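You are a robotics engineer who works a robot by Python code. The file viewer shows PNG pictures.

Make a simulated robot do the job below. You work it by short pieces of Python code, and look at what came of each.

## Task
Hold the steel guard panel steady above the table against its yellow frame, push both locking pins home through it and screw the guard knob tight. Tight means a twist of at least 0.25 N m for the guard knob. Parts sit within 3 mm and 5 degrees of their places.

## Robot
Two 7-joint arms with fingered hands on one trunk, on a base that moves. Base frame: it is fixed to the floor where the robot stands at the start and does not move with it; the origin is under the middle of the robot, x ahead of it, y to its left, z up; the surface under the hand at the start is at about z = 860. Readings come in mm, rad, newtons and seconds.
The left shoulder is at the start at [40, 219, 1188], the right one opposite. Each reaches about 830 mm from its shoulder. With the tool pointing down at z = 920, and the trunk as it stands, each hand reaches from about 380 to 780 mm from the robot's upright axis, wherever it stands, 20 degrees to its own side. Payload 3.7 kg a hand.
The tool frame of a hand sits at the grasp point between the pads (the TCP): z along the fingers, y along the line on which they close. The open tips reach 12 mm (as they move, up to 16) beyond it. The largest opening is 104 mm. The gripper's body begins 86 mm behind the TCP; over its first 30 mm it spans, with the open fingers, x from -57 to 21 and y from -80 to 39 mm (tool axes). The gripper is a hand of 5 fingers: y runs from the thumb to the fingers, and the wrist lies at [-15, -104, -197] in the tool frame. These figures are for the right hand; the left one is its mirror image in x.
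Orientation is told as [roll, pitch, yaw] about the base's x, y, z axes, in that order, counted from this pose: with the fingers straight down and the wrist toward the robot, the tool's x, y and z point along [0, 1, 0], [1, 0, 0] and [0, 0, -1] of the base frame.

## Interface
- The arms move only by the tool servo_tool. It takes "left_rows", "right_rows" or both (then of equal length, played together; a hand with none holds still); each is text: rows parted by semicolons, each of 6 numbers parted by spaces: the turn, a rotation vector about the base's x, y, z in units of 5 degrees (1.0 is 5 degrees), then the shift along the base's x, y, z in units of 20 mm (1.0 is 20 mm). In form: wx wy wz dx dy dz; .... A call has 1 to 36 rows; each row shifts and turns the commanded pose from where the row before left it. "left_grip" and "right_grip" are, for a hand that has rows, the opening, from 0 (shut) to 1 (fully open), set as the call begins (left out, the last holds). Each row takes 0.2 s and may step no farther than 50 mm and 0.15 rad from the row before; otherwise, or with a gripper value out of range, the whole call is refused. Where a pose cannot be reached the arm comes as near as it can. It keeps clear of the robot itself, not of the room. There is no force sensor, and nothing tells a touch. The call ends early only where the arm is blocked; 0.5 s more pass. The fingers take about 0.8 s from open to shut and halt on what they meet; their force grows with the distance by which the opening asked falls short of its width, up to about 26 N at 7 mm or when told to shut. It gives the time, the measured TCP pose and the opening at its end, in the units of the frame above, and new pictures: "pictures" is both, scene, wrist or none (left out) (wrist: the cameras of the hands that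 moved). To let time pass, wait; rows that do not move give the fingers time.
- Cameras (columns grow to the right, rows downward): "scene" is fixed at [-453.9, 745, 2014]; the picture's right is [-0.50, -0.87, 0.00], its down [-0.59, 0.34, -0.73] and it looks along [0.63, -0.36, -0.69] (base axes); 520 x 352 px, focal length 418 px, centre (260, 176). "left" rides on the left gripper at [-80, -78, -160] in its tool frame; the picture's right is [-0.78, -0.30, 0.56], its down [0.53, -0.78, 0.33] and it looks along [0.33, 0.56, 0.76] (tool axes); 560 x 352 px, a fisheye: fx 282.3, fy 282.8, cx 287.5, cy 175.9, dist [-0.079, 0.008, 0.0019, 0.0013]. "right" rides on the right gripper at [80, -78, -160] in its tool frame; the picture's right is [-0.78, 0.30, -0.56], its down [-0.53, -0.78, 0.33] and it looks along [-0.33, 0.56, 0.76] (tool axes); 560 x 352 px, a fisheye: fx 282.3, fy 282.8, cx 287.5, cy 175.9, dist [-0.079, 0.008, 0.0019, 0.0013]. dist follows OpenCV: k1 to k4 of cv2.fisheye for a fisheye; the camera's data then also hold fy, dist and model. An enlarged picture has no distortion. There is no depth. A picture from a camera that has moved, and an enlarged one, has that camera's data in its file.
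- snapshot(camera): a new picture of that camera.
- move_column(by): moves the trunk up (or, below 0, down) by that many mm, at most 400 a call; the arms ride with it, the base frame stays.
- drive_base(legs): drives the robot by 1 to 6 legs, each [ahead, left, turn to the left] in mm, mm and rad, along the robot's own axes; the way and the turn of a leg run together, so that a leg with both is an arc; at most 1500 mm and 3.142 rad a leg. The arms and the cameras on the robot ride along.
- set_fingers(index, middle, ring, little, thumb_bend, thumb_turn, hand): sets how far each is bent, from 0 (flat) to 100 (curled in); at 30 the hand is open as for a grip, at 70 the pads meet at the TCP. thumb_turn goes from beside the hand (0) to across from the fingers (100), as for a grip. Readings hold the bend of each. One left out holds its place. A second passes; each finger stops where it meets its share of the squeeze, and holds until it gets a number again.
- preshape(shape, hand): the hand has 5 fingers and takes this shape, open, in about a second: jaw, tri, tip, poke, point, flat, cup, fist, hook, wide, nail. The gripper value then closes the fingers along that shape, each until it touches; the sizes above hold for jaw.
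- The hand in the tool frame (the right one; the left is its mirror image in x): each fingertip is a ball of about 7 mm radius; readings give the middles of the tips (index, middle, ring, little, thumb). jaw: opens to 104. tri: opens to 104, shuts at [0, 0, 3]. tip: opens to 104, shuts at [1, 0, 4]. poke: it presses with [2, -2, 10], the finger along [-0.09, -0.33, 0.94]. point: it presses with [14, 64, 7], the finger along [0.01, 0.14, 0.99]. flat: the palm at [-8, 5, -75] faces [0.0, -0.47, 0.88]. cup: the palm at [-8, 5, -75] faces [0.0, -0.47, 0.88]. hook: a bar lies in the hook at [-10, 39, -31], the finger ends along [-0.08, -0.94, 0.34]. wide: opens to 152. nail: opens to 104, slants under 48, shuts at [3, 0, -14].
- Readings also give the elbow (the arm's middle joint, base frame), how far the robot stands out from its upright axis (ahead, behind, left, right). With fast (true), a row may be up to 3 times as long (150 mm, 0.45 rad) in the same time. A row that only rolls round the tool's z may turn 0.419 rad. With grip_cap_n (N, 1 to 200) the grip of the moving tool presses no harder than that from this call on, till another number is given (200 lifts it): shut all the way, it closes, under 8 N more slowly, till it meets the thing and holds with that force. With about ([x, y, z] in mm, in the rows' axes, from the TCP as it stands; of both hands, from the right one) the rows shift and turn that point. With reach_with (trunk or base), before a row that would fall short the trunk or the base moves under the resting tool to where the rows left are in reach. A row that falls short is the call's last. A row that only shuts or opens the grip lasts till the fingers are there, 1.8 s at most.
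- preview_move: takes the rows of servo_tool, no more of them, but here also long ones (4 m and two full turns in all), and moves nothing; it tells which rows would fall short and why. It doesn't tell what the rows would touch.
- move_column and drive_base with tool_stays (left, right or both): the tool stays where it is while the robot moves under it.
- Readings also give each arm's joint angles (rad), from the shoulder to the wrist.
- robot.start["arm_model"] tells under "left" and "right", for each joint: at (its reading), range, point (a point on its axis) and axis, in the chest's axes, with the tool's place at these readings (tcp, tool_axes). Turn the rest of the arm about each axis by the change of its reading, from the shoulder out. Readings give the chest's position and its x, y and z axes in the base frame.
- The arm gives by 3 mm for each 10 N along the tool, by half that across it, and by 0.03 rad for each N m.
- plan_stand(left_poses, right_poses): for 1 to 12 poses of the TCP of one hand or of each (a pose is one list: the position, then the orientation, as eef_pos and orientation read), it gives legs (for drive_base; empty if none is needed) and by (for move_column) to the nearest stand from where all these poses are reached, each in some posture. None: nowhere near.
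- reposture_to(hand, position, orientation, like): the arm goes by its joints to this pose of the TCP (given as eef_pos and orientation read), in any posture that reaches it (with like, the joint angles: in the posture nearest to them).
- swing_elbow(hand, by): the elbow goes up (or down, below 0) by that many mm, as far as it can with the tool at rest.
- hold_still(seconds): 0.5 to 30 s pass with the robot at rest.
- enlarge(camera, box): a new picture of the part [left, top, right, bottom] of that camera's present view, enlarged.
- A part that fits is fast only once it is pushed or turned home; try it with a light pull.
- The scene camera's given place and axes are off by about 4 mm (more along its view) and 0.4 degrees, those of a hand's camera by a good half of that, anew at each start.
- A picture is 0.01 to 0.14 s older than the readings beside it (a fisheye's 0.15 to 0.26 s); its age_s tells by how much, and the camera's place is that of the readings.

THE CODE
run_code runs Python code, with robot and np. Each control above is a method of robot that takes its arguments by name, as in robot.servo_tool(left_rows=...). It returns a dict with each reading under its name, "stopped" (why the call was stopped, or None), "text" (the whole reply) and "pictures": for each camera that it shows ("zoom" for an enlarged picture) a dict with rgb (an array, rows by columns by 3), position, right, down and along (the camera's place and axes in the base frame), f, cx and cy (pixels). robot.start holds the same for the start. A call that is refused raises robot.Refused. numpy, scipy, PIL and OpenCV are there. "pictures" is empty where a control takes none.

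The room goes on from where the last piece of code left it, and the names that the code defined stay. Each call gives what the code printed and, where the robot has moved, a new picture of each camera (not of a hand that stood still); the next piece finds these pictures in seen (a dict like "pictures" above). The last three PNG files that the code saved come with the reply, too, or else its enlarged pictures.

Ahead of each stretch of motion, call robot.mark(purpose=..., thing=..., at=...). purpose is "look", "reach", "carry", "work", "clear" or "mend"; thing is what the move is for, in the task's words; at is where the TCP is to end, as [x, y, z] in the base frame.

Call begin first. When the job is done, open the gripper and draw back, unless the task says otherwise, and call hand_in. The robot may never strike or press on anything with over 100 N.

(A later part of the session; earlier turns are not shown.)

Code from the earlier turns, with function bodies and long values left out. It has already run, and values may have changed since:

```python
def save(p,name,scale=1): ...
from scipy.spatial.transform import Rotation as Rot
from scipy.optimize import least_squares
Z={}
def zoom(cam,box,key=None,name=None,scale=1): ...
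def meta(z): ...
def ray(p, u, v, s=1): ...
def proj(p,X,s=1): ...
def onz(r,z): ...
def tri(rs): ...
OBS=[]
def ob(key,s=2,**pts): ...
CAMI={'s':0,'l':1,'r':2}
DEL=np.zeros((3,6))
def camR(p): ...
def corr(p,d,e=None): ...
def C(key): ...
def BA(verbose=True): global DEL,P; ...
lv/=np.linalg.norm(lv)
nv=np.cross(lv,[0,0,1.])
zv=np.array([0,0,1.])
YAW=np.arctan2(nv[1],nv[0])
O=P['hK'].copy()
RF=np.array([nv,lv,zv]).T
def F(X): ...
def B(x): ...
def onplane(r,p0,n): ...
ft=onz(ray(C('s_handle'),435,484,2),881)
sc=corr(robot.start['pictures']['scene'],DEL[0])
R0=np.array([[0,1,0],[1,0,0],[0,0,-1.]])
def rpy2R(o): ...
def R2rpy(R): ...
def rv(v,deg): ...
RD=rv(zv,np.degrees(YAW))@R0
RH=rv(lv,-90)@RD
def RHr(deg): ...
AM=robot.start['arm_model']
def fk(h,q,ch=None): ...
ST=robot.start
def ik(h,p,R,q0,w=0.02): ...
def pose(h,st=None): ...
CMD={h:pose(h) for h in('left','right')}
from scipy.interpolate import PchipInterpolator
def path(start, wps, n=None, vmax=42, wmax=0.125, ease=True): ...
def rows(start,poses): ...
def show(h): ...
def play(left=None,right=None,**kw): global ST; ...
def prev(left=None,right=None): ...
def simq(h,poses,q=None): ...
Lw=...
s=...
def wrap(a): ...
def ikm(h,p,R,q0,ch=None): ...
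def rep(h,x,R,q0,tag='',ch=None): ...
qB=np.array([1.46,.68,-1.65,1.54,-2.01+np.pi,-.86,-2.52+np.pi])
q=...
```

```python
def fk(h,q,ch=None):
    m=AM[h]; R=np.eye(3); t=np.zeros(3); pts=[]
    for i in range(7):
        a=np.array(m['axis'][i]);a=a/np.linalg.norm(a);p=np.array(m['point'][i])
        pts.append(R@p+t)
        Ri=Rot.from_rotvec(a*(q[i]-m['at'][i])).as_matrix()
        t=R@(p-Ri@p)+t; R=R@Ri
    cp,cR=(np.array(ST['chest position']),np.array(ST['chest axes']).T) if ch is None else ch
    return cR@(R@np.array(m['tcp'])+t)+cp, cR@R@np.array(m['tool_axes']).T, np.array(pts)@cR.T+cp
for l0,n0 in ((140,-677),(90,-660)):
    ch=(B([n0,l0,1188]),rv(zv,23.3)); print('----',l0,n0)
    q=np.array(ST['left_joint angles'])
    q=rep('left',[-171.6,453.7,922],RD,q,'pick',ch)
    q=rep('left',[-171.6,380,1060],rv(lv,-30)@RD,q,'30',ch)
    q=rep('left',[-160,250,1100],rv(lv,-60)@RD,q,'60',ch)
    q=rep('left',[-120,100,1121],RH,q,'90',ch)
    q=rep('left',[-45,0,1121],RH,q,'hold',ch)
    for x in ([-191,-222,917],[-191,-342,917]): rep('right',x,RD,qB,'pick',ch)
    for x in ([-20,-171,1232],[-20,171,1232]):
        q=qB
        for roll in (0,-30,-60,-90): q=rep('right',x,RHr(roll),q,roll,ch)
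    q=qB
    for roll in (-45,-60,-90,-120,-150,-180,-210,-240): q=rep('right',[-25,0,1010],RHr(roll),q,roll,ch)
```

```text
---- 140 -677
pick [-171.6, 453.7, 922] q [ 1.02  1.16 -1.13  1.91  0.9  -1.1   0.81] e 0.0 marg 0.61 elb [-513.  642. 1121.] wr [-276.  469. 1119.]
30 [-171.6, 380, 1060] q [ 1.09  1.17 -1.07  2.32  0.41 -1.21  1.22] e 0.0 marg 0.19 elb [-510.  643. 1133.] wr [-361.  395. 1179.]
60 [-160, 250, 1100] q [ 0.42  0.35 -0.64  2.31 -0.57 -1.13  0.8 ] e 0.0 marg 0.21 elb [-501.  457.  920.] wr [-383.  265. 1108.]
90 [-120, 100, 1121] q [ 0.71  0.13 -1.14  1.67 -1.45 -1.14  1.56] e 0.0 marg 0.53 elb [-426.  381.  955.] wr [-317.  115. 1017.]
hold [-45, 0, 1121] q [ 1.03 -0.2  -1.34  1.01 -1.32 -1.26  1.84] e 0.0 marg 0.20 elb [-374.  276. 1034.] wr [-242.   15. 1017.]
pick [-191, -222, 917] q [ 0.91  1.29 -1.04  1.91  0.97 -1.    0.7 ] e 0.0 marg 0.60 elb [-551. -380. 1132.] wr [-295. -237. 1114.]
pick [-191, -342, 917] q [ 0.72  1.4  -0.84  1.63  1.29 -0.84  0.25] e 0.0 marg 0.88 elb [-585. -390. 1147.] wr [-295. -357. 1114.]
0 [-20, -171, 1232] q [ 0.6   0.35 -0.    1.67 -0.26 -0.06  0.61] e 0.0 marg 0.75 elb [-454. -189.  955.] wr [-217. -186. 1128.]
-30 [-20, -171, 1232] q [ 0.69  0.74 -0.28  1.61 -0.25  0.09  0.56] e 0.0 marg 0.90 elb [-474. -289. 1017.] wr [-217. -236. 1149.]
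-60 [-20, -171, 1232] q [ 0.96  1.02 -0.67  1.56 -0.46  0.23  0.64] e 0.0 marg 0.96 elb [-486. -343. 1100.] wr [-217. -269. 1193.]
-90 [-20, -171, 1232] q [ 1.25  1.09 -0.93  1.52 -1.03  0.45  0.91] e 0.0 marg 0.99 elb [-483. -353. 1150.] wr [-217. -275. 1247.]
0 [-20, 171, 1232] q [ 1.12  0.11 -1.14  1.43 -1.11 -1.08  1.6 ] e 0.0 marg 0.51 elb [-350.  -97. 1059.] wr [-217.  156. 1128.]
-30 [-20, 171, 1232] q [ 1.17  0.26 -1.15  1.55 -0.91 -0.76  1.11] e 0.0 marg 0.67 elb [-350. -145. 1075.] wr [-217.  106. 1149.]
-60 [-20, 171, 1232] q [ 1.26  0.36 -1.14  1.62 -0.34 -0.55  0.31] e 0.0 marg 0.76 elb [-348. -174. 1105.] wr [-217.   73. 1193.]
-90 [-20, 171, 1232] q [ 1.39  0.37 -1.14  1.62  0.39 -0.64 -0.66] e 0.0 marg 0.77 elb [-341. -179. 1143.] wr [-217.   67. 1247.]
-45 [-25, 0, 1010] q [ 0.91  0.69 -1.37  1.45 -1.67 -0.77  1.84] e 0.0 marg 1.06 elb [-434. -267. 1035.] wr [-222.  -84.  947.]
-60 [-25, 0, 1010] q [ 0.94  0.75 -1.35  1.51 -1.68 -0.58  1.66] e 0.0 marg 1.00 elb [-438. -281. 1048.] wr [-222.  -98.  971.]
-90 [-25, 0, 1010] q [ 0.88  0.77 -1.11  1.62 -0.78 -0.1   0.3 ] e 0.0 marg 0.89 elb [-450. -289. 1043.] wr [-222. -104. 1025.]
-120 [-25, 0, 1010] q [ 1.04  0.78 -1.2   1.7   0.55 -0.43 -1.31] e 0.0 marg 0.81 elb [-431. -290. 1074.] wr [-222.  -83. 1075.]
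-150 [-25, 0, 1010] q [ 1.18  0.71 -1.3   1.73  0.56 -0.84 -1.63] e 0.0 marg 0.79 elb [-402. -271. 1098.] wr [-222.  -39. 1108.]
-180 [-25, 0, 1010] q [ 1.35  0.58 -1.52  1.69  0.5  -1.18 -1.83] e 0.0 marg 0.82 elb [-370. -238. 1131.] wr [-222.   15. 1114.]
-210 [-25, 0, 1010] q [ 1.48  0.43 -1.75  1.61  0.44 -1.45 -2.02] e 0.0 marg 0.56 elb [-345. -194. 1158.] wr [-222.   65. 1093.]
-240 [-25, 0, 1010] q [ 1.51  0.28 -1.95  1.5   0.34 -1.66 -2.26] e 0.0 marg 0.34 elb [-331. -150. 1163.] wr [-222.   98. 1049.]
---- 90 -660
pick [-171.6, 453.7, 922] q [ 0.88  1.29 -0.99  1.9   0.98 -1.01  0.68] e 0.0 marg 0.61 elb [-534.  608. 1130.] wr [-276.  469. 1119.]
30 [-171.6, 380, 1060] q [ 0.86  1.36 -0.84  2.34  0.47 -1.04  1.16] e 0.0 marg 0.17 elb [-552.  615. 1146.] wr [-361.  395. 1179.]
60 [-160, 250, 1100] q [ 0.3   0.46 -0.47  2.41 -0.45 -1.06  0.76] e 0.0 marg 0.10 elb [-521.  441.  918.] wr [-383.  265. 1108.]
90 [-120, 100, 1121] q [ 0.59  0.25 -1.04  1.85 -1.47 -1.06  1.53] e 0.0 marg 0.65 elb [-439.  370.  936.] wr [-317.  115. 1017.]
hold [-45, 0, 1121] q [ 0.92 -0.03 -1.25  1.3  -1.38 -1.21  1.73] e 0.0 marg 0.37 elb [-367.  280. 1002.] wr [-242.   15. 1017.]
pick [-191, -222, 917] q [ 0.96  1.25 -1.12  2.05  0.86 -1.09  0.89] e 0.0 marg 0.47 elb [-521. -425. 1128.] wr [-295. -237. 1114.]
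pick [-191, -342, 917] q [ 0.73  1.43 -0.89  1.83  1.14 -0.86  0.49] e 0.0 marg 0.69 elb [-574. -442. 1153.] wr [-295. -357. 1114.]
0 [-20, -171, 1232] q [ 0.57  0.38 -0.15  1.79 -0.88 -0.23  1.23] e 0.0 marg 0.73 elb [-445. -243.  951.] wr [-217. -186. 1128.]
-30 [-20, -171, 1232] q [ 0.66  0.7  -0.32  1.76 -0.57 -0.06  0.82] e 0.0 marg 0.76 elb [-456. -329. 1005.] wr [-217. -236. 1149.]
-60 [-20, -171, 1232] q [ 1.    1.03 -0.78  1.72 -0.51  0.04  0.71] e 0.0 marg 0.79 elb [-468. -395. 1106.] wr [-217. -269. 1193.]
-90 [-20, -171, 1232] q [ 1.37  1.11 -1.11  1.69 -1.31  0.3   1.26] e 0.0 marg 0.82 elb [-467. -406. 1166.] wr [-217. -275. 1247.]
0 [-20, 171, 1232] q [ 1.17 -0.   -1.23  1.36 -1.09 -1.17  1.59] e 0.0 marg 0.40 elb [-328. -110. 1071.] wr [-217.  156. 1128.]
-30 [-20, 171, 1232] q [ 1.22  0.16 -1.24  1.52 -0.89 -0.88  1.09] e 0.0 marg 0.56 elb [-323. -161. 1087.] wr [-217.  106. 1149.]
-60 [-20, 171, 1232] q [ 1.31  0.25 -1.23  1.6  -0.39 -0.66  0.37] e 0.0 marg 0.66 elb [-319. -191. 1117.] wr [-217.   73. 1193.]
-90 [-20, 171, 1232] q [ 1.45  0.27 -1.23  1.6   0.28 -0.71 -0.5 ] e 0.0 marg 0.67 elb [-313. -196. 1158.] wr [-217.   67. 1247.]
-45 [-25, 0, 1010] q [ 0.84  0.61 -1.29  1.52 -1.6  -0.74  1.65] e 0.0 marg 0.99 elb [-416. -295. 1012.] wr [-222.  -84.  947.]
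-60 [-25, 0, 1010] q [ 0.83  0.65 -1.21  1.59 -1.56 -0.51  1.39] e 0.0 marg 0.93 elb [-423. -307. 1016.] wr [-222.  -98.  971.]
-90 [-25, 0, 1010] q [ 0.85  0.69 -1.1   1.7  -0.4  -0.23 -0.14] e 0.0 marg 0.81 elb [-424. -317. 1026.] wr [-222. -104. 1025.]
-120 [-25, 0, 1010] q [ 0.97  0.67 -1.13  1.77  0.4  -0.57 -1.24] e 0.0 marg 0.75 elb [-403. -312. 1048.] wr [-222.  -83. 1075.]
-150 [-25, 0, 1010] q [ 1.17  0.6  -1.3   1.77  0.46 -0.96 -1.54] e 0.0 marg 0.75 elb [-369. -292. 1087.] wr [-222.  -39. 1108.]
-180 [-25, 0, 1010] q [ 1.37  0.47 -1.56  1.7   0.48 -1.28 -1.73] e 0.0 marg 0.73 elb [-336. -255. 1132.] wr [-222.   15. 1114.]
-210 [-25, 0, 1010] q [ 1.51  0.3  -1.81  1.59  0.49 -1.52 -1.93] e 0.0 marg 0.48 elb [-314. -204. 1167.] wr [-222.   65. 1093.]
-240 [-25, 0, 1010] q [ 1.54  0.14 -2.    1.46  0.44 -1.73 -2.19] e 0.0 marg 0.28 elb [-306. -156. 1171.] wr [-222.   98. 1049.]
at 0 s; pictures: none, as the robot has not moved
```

```python
D=(B([-678,85,0])-np.array([3.5,-2,0]))[:2]
th=YAW; c_,s_=np.cos(-th/2),np.sin(-th/2)
tw=np.array([[c_,-s_],[s_,c_]])@D*(th/2)/np.sin(th/2); print(D,tw)
robot.mark(purpose='reach',thing='steel guard panel',at=B([-171.6,453.7,922]).round().tolist())
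ST=robot.drive_base(legs=[[float(tw[0]),float(tw[1]),float(th)]])
print(ST['text'])
CMD={h:pose(h) for h in('left','right')}
show('left');show('right');print(F([*ST['robot x, y, heading'][:2],0]))
```

```text
[ 17.79 -48.79] [  7.61 -51.73]
clock: 2.0
left_eef_pos: [388.0, 395.9, 979.0]
left_orientation: [-0.001, 0.0, 0.405]
left_opening: 103.9
left_shape: jaw
left_bend: [30.0, 30.0, 30.0, 30.0, 30.0, 97.0]
left_fingertips: [[-6.4, 58.1, 2.7], [11.1, 58.8, 4.0], [28.1, 60.2, -0.4], [42.3, 56.9, -19.4], [-0.1, -58.3, 2.3]]
left_joint angles: [0.859, 0.888, -0.67, 1.958, 0.813, -1.52, 0.717]
left_elbow: [28.6, 453.0, 1062.7]
right_eef_pos: [507.8, -6.4, 1260.6]
right_orientation: [-0.001, 0.002, 0.401]
right_opening: 103.7
right_shape: jaw
right_bend: [30.0, 30.0, 30.0, 30.0, 30.0, 97.0]
right_fingertips: [[6.0, 57.7, 3.0], [-11.9, 58.6, 4.5], [-28.4, 58.9, 0.7], [-42.6, 57.3, -19.7], [0.0, -59.1, 2.2]]
right_joint angles: [2.149, 0.705, -1.405, 1.751, -1.6, 1.7, -2.101]
right_elbow: [406.9, -324.8, 1331.1]
trunk travel left (down, up): [-425.0, 46.0]
robot x, y, heading: [20.9, -50.3, 0.402]
stands out: [592.0, 326.0, 537.0, 479.0]
chest position: [19.6, -47.2, 1188.0]
chest axes: [[0.9195, 0.3932, -0.0023], [-0.3932, 0.9195, -0.0003], [0.002, 0.0012, 1.0]]
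left F [-164.43  350.06  979.  ] err [0. 0. 0.] rot err deg [0. 0. 0.] open 103.9 q [0.859, 0.888, -0.67, 1.958, 0.813, -1.52, 0.717] elbow [-471.88  544.75 1062.7 ]
right F [-213.65  -66.8  1260.6 ] err [0. 0. 0.] rot err deg [0. 0. 0.] open 103.7 q [2.149, 0.705, -1.405, 1.751, -1.6, 1.7, -2.101] elbow [-432.33 -319.26 1331.1 ]
[-678.16   85.6     0.  ]
at 2 s; pictures: scene, right, left
```

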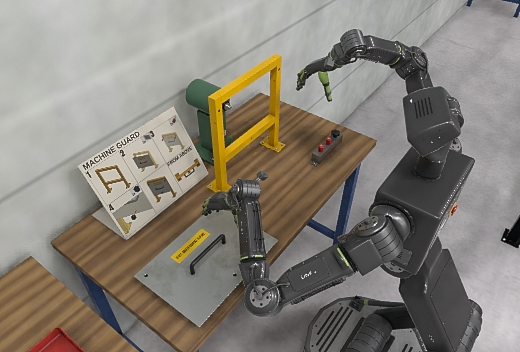

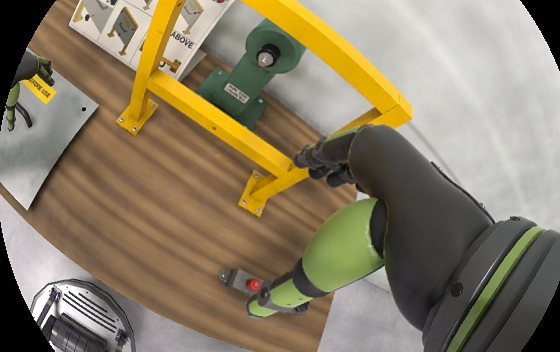

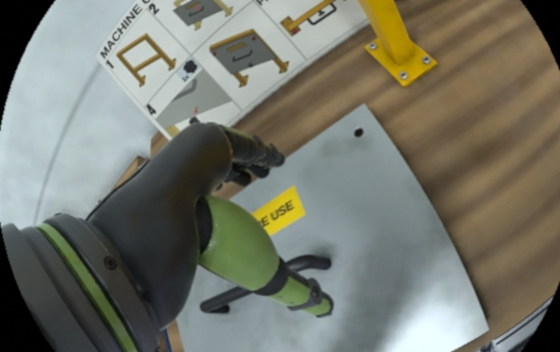

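```python
zoom('left',[190,235,345,335],'l1_handle','a.png',2)
zoom('scene',[175,222,240,287],'s1_handle','b.png',2)
zoom('left',[330,20,450,150],'l1_foot','c.png',2)
```

```text
at 2 s; pictures: a.png, b.png, c.png
```

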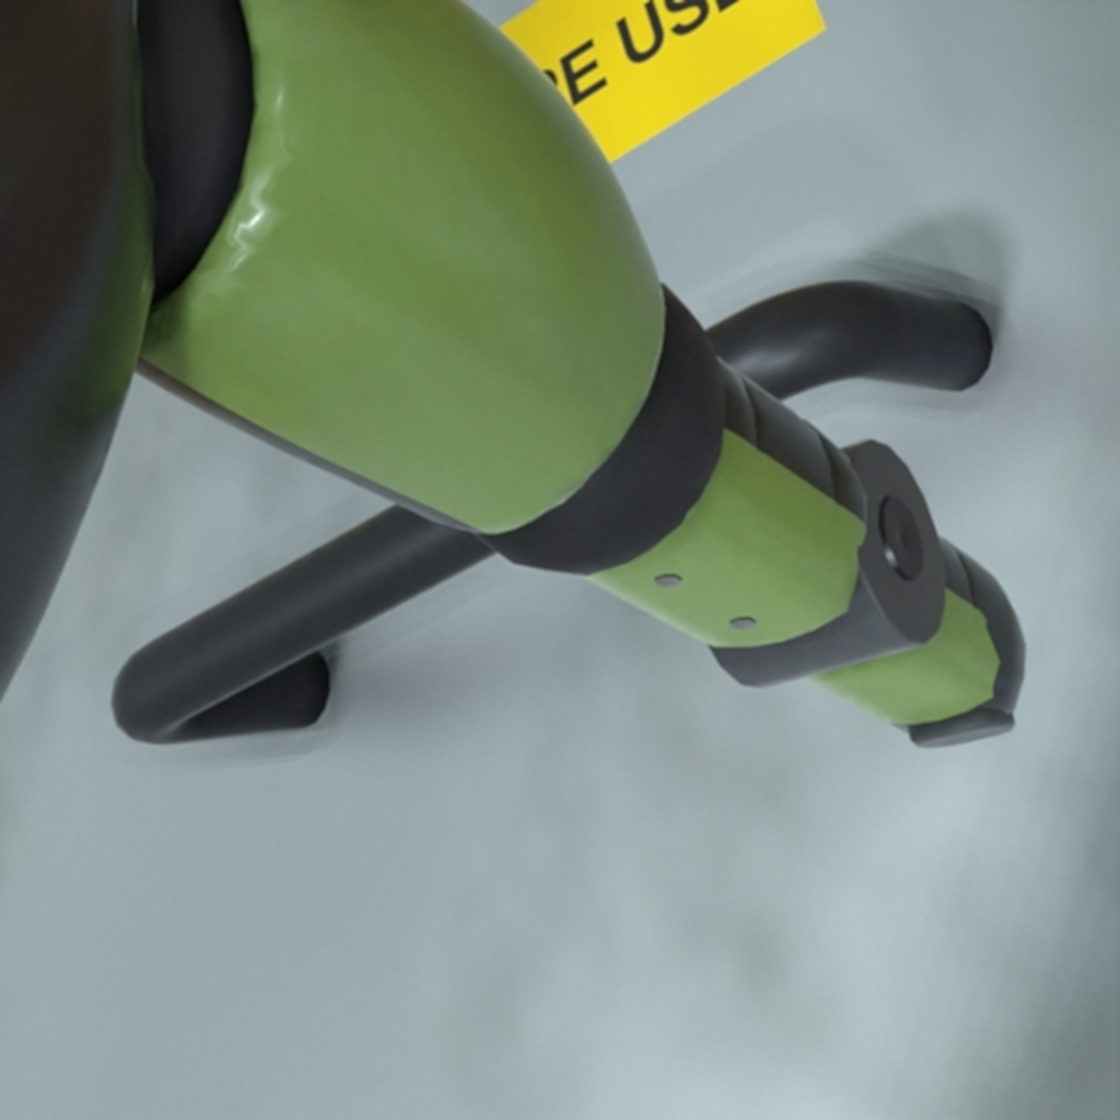

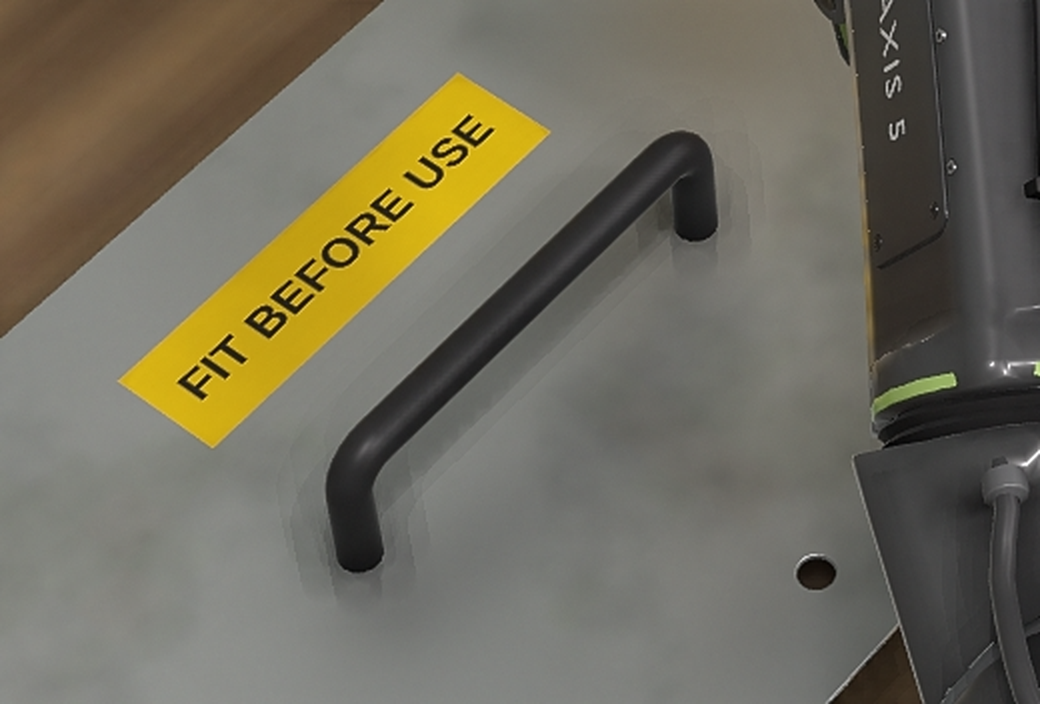

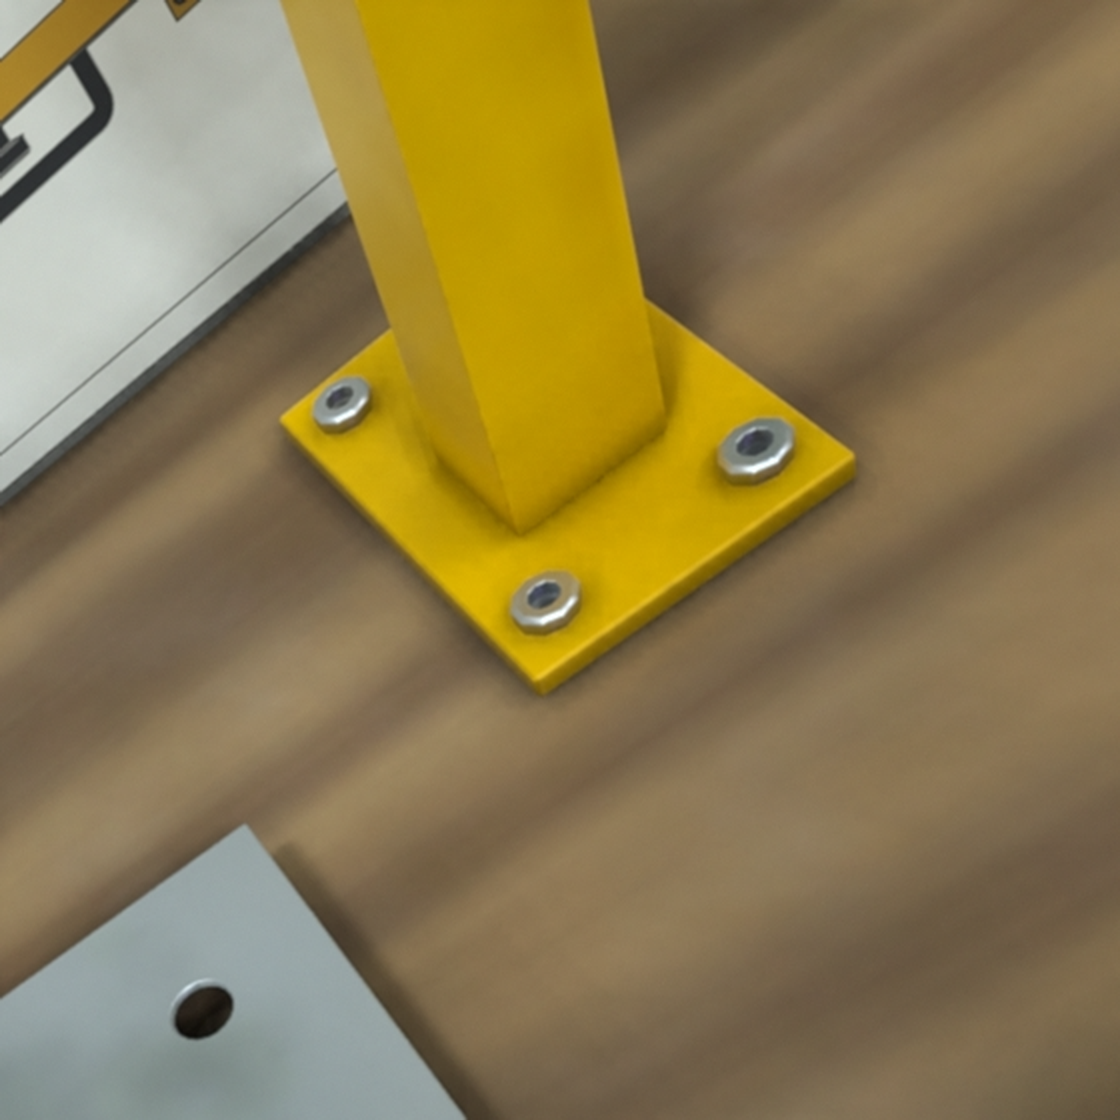

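```python
zoom('right',[120,80,240,160],'r1_low','a.png',2)
zoom('right',[200,160,290,310],'r1_foot','b.png',2)
zoom('right',[340,80,420,150],'r1_hR','c.png',2)
print(proj(corr(seen['right'],DEL[2]),B([0,171,1232])),proj(corr(seen['right'],DEL[2]),B([0,-171,1232])))
```

```text
[177.18 -21.82] [380.28 127.2 ]
at 2 s; pictures: a.png, b.png, c.png
```

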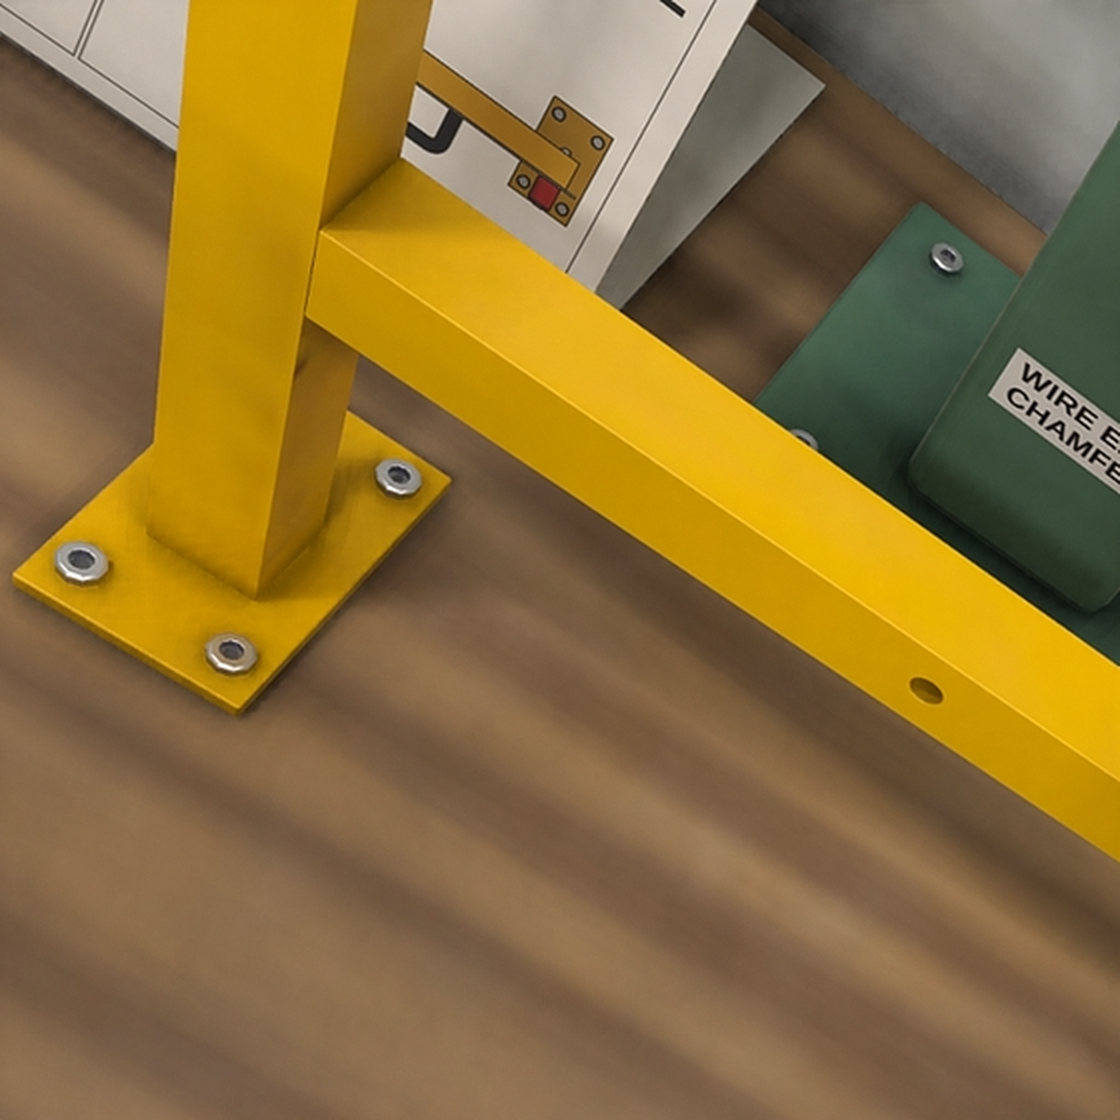

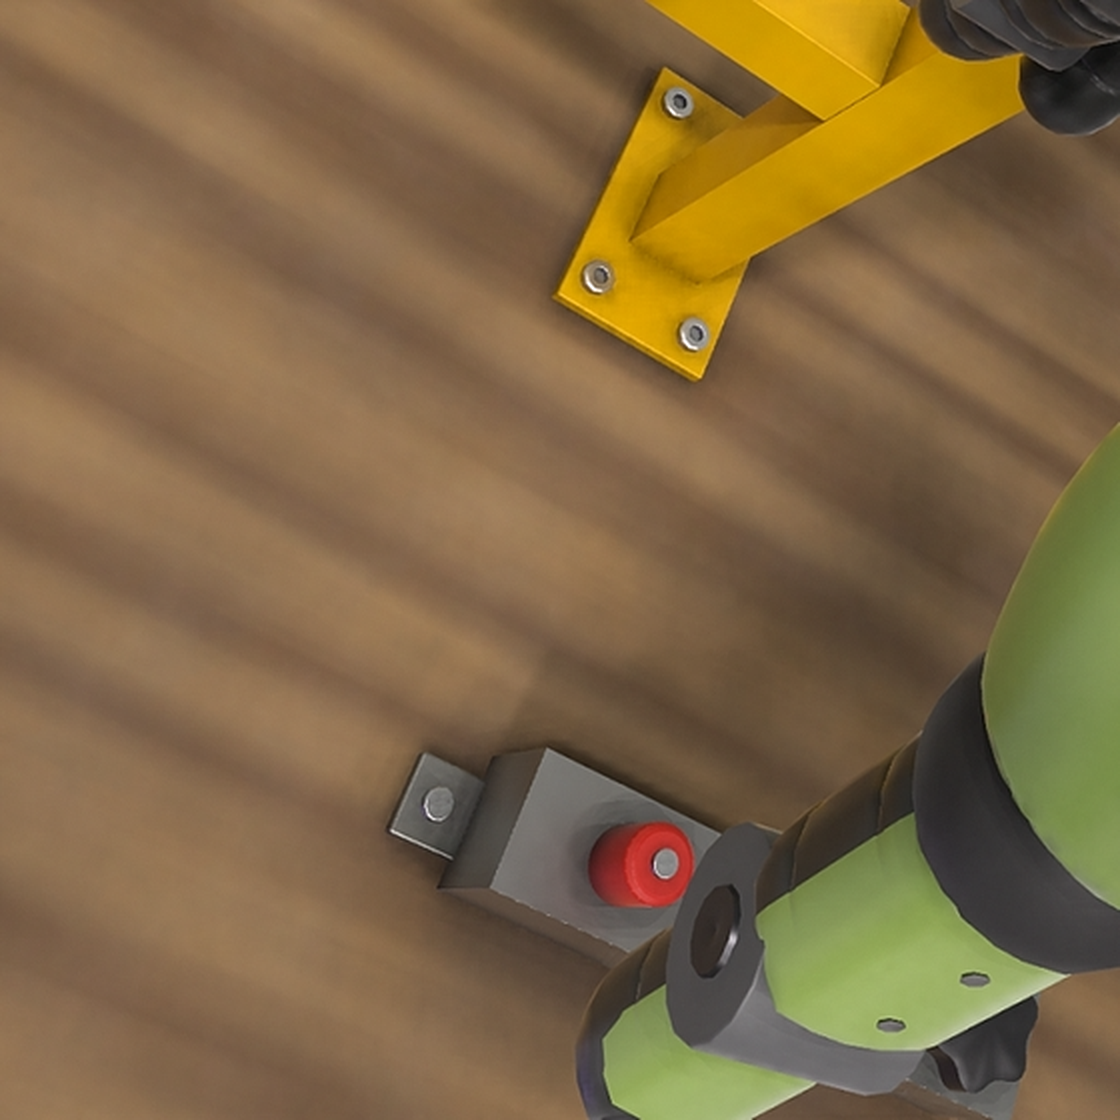

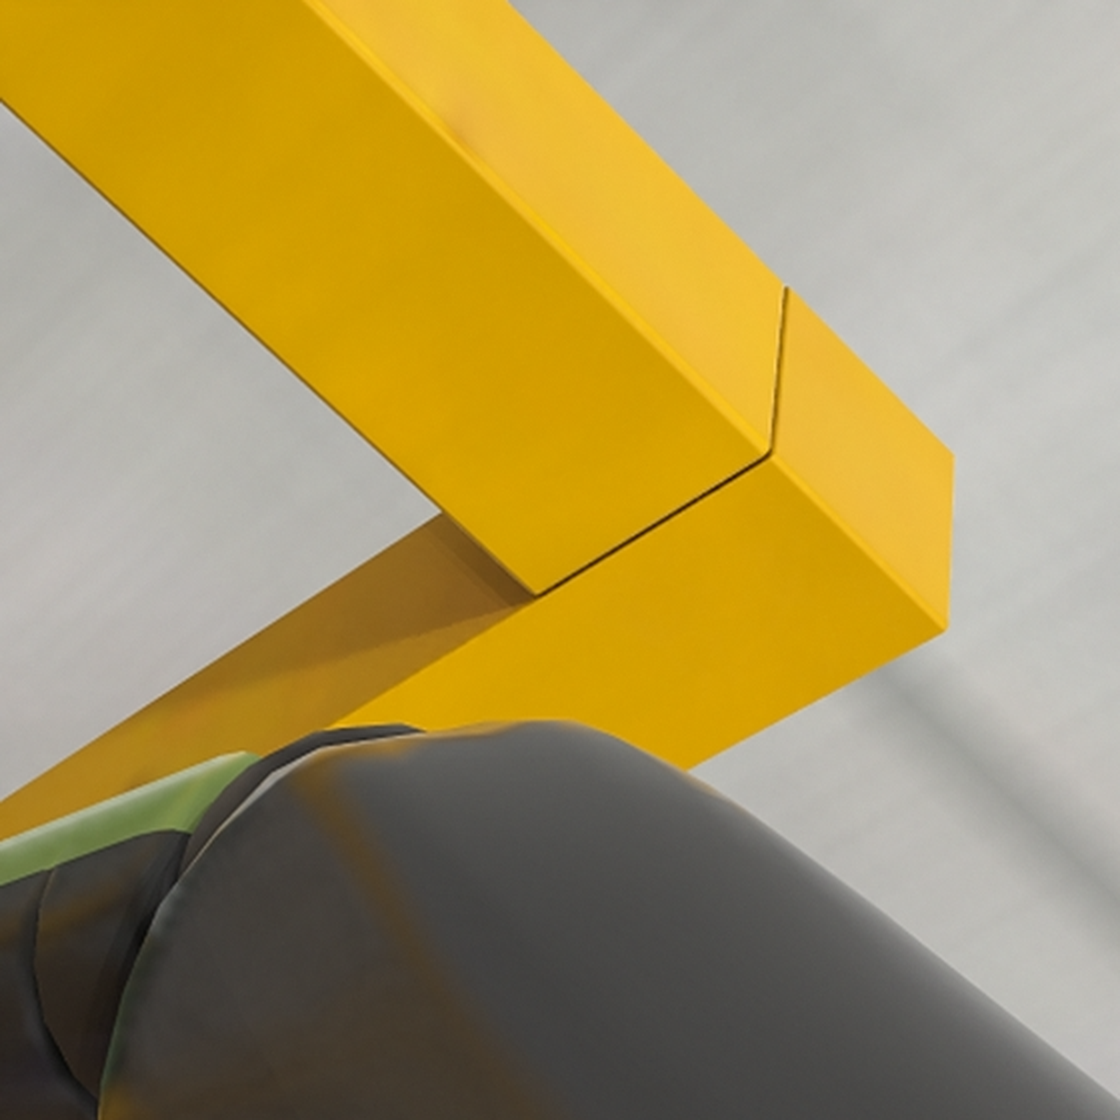

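```python
ob('l1_handle',labBR=(827,31))
ob('s1_handle',labBR=(551,131),labTR=(458,71))
ob('l1_foot',bLfl=(544,596),bLfr=(754,444),bLbl=(340,398),pTR=(246,823),phR=(202,1008))
ob('s_panel',phR=(608,80.5))
ob('r1_low',bLfl=(81,560),bLfr=(232,650),bLbr=(398,474),hK=(926,690))
ob('r_frame',bLbr=(546,874))
ob('r1_foot',bRbl=(679,101),bRfl=(599,275),bRfr=(696,333),rb=(439,803),pin1=(666,863),rk1=(492,889),rk2=(546,748))
ob('r1_hR',topRj=(770,454),topRR=(947,628))
EPS={}
def shot(key): return (key[0],)+tuple(np.round(Z[key]['position'],1))
def C(key): return corr(Z[key],DEL[CAMI[key[0]]],EPS.get(shot(key)))
def BA(verbose=True,only=None):
    global DEL,P,EPS
    names=sorted({o[1] for o in OBS}); 
    names=[n for n in names if len({shot(o[0]) for o in OBS if o[1]==n})>1]
    obs=[o for o in OBS if o[1] in names]
    shots=sorted({shot(o[0]) for o in obs if o[0][0]!='s'}); ns=len(shots)
    X0=np.array([tri([ray(Z[o[0]],o[2],o[3]) for o in obs if o[1]==n])[0] for n in names])
    sig=np.array([[4,4,6,.007,.007,.007],[2.2,2.2,2.2,.004,.004,.004],[2.2,2.2,2.2,.004,.004,.004]])
    se=np.array([.4,.4,.4,.0012,.0012,.0012]); m=18+6*ns; keys={o[0] for o in obs}
    def res(x):
        D=x[:18].reshape(3,6)*sig; E=dict(zip(shots,x[18:m].reshape(-1,6)*se)); X=x[m:].reshape(-1,3)
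        cs={k:corr(Z[k],D[CAMI[k[0]]],E.get(shot(k))) for k in keys}
        r=[(proj(cs[k],X[names.index(n)])-[u,v])/0.6 for k,n,u,v in obs]
        return np.concatenate([np.concatenate(r),x[:m]])
    s=least_squares(res,np.r_[np.zeros(m),X0.ravel()],loss='soft_l1',f_scale=2)
    DEL=s.x[:18].reshape(3,6)*sig; P=dict(zip(names,s.x[m:].reshape(-1,3))); EPS=dict(zip(shots,s.x[18:m].reshape(-1,6)*se))
    if verbose:
        print(np.c_[DEL[:,:3],np.degrees(DEL[:,3:])])
        for k in shots: print(k[0],EPS[k][:3],np.degrees(EPS[k][3:]))
        r=s.fun[:-m].reshape(-1,2)*0.6
        print('rms',np.sqrt((r**2).mean()),[(o[0],o[1],rr.round(1)) for o,rr in zip(obs,r) if np.abs(rr).max()>1])
        for n in names:
            if only is None or n in only: print(n,F(P[n]))
BA()
zp=P['labBR'][2]-.3
for uv in [(360,553),(696,224)]: print('foot s',F(onz(ray(C('s1_handle'),*uv,2),zp)))
for uv in [(953,346),(296,686)]: print('foot l',F(onz(ray(C('l1_handle'),*uv,2),zp)))
def plane_of(key,a,b,s=2):
    o,d1=ray(C(key),*a,s);_,d2=ray(C(key),*b,s);n=np.cross(d1,d2);return o,n/np.linalg.norm(n)
o1,n1=plane_of('s1_handle',(420,390),(620,198))
o2,n2=plane_of('l1_handle',(220,651),(745,365))
for l in (410,454,500):
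    X=np.linalg.solve(np.array([n1,n2,lv]),[n1@o1,n2@o2,lv@O+l]);print('bar',F(X))
```

```text
[[-2.52  2.29  1.85  0.3  -0.24 -0.37]
 [-0.23 -0.21 -0.06  0.22  0.2  -0.  ]
 [-0.77 -0.98 -0.67  0.03  0.03 -0.09]]
l [-0.13  0.23  0.31] [ 0.03 -0.01  0.02]
l [ 0.04 -0.27 -0.3 ] [-0.05  0.02 -0.03]
r [ 0.14  0.23 -0.37] [ 0.04  0.01 -0.  ]
r [-0.05 -0.22  0.39] [-0.04 -0.03  0.01]
rms 0.33180110600041957 [('r_frame', 'tip', array([-0.8,  1.2])), ('r_panel', 'topRj', array([ 0.3, -1.3]))]
bLbl [ 59.52 190.19 867.42]
bLbr [ 63.13 151.81 861.96]
bLfl [-17.53 190.29 867.81]
bLfr [-17.12 150.15 867.62]
bRbl [  58.94 -151.61  869.11]
bRfl [ -17.88 -151.38  869.34]
bRfr [ -17.59 -191.93  869.1 ]
hK [   0.21   -0.41 1010.44]
hR [  -1.53 -169.82 1233.19]
knob [-190.62 -342.53  923.62]
labBR [-110.9   375.96  880.94]
labTR [-71.   375.95 881.14]
pTR [-30.31 255.68 880.43]
phR [-59.58 280.4  880.37]
pin1 [-190.56 -222.37  926.53]
pin2 [-190.39 -282.82  926.5 ]
rb [-190.64 -174.49  866.56]
rk1 [-211.01 -186.9   899.76]
rk2 [-170.86 -186.8   899.79]
rk3 [-209.83 -379.76  896.87]
tip [ 100.41   -0.15 1112.52]
topRR [  -1.88 -184.38 1282.61]
topRj [  -0.84 -155.22 1281.93]
foot s [-171.57  527.08  880.64]
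foot s [-171.27  376.08  880.64]
foot l [-170.55  375.83  880.64]
foot l [-169.9   528.56  880.64]
bar [-172.15  410.    926.7 ]
bar [-171.94  454.    926.17]
bar [-171.72  500.    925.62]
at 2 s; pictures: none, as the robot has not moved
```

```python
q0=np.array(ST['right_joint angles'])
pre=[-190.6,-222.3,985]
q1=rep('right',pre,RD,np.array([0.96,1.25,-1.12,2.05,.86,-1.09,.89]))
for t in np.linspace(0,1,11):
    p,R,pts=fk('right',q0+(q1-q0)*t)
    print(round(t,1),F(p).round(),'finger',F(p+R@[0,70,10]).round(),'thumb',F(p+R@[0,-68,10]).round(),'cam',F(p+R@[80,-78,-160]).round(),'elb',F(pts[3]).round())
```

```text
[-190.6, -222.3, 985] q [ 1.27  1.22 -1.23  2.01  1.04 -1.2   0.83] e 0.0 marg 0.51 elb [-521. -423. 1157.] wr [-295. -237. 1182.]
0.0 [-217.  -67. 1262.] finger [-147.  -68. 1252.] thumb [-285.  -67. 1252.] cam [-294.   13. 1422.] elb [-431. -322. 1330.]
0.1 [-238.    7. 1248.] finger [-171.   12. 1224.] thumb [-306.   12. 1253.] cam [-277.    1. 1439.] elb [-428. -335. 1307.]
0.2 [-259.   62. 1274.] finger [-201.   75. 1235.] thumb [-321.   66. 1303.] cam [-245.  -33. 1444.] elb [-429. -347. 1283.]
0.3 [-257.   82. 1325.] finger [-216.  108. 1274.] thumb [-302.   75. 1377.] cam [-205.  -80. 1421.] elb [-433. -359. 1261.]
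0.4 [-223.   65. 1372.] finger [-203.  109. 1321.] thumb [-242.   38. 1433.] cam [-175. -124. 1366.] elb [-439. -371. 1240.]
0.5 [-166.   17. 1387.] finger [-162.   78. 1352.] thumb [-161.  -32. 1434.] cam [-171. -153. 1291.] elb [-448. -381. 1220.]
0.6 [-105.  -47. 1354.] finger [-104.   23. 1346.] thumb [ -90. -112. 1371.] cam [-193. -160. 1221.] elb [-459. -391. 1203.]
0.7 [ -67. -112. 1276.] finger [ -51.  -46. 1295.] thumb [ -63. -179. 1259.] cam [-229. -152. 1175.] elb [-473. -400. 1187.]
0.8 [ -67. -166. 1173.] finger [ -26. -116. 1202.] thumb [ -91. -218. 1136.] cam [-260. -139. 1158.] elb [-487. -409. 1175.]
0.9 [-111. -202. 1068.] finger [ -47. -177. 1086.] thumb [-164. -230. 1034.] cam [-272. -134. 1154.] elb [-504. -416. 1164.]
1.0 [-191. -222.  985.] finger [-121. -222.  975.] thumb [-259. -222.  975.] cam [-269. -142. 1145.] elb [-521. -423. 1157.]
at 2 s; pictures: none, as the robot has not moved
```

```python
for pre in ([-260,-250,1080],[-260,-280,1150],[-250,-300,1100]):
    q1=rep('right',pre,RD,np.array([0.96,1.25,-1.12,2.05,.86,-1.09,.89]))
    a0=fk('right',q0)[0];a1=fk('right',q1)[0];u=(a1-a0)/np.linalg.norm(a1-a0)
    mx=-1e9;dev=0
    for t in np.linspace(0,1,41):
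        p,R,pts=fk('right',q0+(q1-q0)*t)
        mx=max(mx,*[F(p+R@v)[0] for v in ([0,70,10],[0,-68,10],[-50,60,0])])
        s=np.clip((p-a0)@u,0,np.linalg.norm(a1-a0));dev=max(dev,np.linalg.norm(p-a0-s*u))
    print('max n',mx,'dev',dev)
```

```text
[-260, -250, 1080] q [ 1.52  1.44 -1.18  2.17  1.32 -1.37  0.74] e 0.0 marg 0.34 elb [-582. -443. 1193.] wr [-364. -265. 1277.]
max n -79.17533029507041 dev 206.80644159149114
 [-260, -280, 1150] q [ 1.8   1.42 -1.25  2.02  1.47 -1.51  0.59] e 0.0 marg 0.49 elb [-578. -442. 1210.] wr [-364. -295. 1347.]
max n -74.40766595465556 dev 264.4672493048726
 [-250, -300, 1100] q [ 1.48  1.48 -1.09  2.02  1.4  -1.37  0.54] e 0.0 marg 0.49 elb [-596. -445. 1194.] wr [-354. -315. 1297.]
max n -61.08999163207328 dev 227.1503024807653
at 2 s; pictures: none, as the robot has not moved
```

```python
pre=[-258,-240,1040]
q1=rep('right',pre,RD,np.array([0.96,1.25,-1.12,2.05,.86,-1.09,.89]))
robot.mark(purpose='reach',thing='first locking pin',at=B([-190.6,-222.3,918]).round().tolist())
try:
    ST=robot.reposture_to(hand='right',position=B(pre).tolist(),orientation=R2rpy(RD).tolist(),like=q1.tolist())
    CMD['right']=(B(pre),RD); show('right'); show('left'); print(ST['stopped'],ST['clock'])
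    ST=robot.preshape(shape='tri',hand='right'); print(ST['text'])
except robot.Refused as e: print('refused',e)
```

```text
[-258, -240, 1040] q [ 1.34  1.44 -1.14  2.22  1.21 -1.29  0.8 ] e 0.0 marg 0.30 elb [-581. -443. 1183.] wr [-362. -255. 1237.]
right F [-258.36 -239.51 1040.7 ] err [-0.36  0.49  0.7 ] rot err deg [ 0.    0.11 -0.05] open 103.7 q [1.401, 1.44, -1.194, 2.218, 1.223, -1.292, 0.806] elbow [-582.4 -444.6 1183.7]
left F [-164.35  348.5   979.6 ] err [ 0.09 -1.56  0.6 ] rot err deg [0. 0. 0.] open 103.9 q [0.864, 0.89, -0.675, 1.957, 0.817, -1.52, 0.719] elbow [-470.    545.57 1064.1 ]
None 7.2
clock: 8.1
left_eef_pos: [388.7, 394.6, 979.6]
left_orientation: [-0.001, 0.0, 0.405]
left_opening: 103.9
left_shape: jaw
left_bend: [30.0, 30.0, 30.0, 30.0, 30.0, 97.0]
left_fingertips: [[-6.4, 58.1, 2.7], [11.1, 58.8, 4.0], [28.1, 60.2, -0.4], [42.3, 56.9, -19.4], [-0.1, -58.3, 2.3]]
left_joint angles: [0.864, 0.89, -0.675, 1.957, 0.817, -1.52, 0.719]
left_elbow: [30.0, 454.5, 1064.1]
right_eef_pos: [535.1, -182.8, 1040.8]
right_orientation: [0.0, 0.002, 0.406]
right_opening: 102.1
right_shape: tri
right_bend: [31.0, 30.0, 94.0, 93.0, 30.0, 97.0]
right_fingertips: [[7.8, 57.7, 3.8], [-8.6, 59.3, 3.8], [-24.5, -6.6, -53.6], [-35.4, -9.0, -56.1], [-0.4, -60.0, 1.5]]
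right_joint angles: [1.401, 1.44, -1.194, 2.218, 1.223, -1.29, 0.806]
right_elbow: [318.7, -499.3, 1183.7]
trunk travel left (down, up): [-425.0, 46.0]
robot x, y, heading: [20.9, -50.4, 0.4]
stands out: [592.0, 327.0, 537.0, 600.0]
chest position: [19.3, -47.7, 1186.7]
chest axes: [[0.9195, 0.3931, -0.0015], [-0.3931, 0.9195, 0.0004], [0.0016, 0.0003, 1.0]]
at 8 s; pictures: scene, right
```

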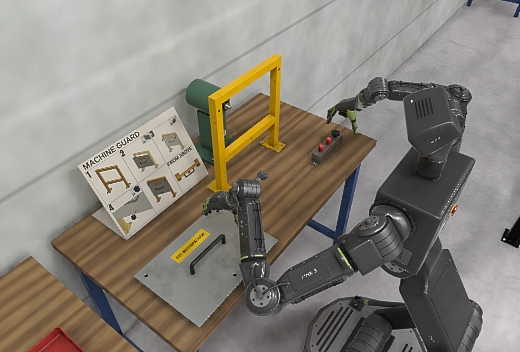

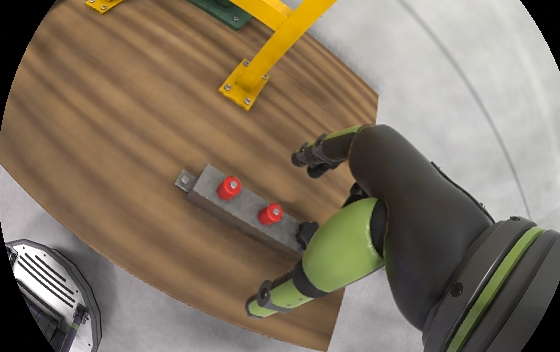

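```python
zoom('right',[170,150,320,260],'r2_rack','a.png',2)
zoom('right',[210,40,290,120],'r2_foot','b.png',2)
zoom('scene',[195,140,300,205],'s2_bot','c.png',2)
```

```text
at 8 s; pictures: a.png, b.png, c.png
```

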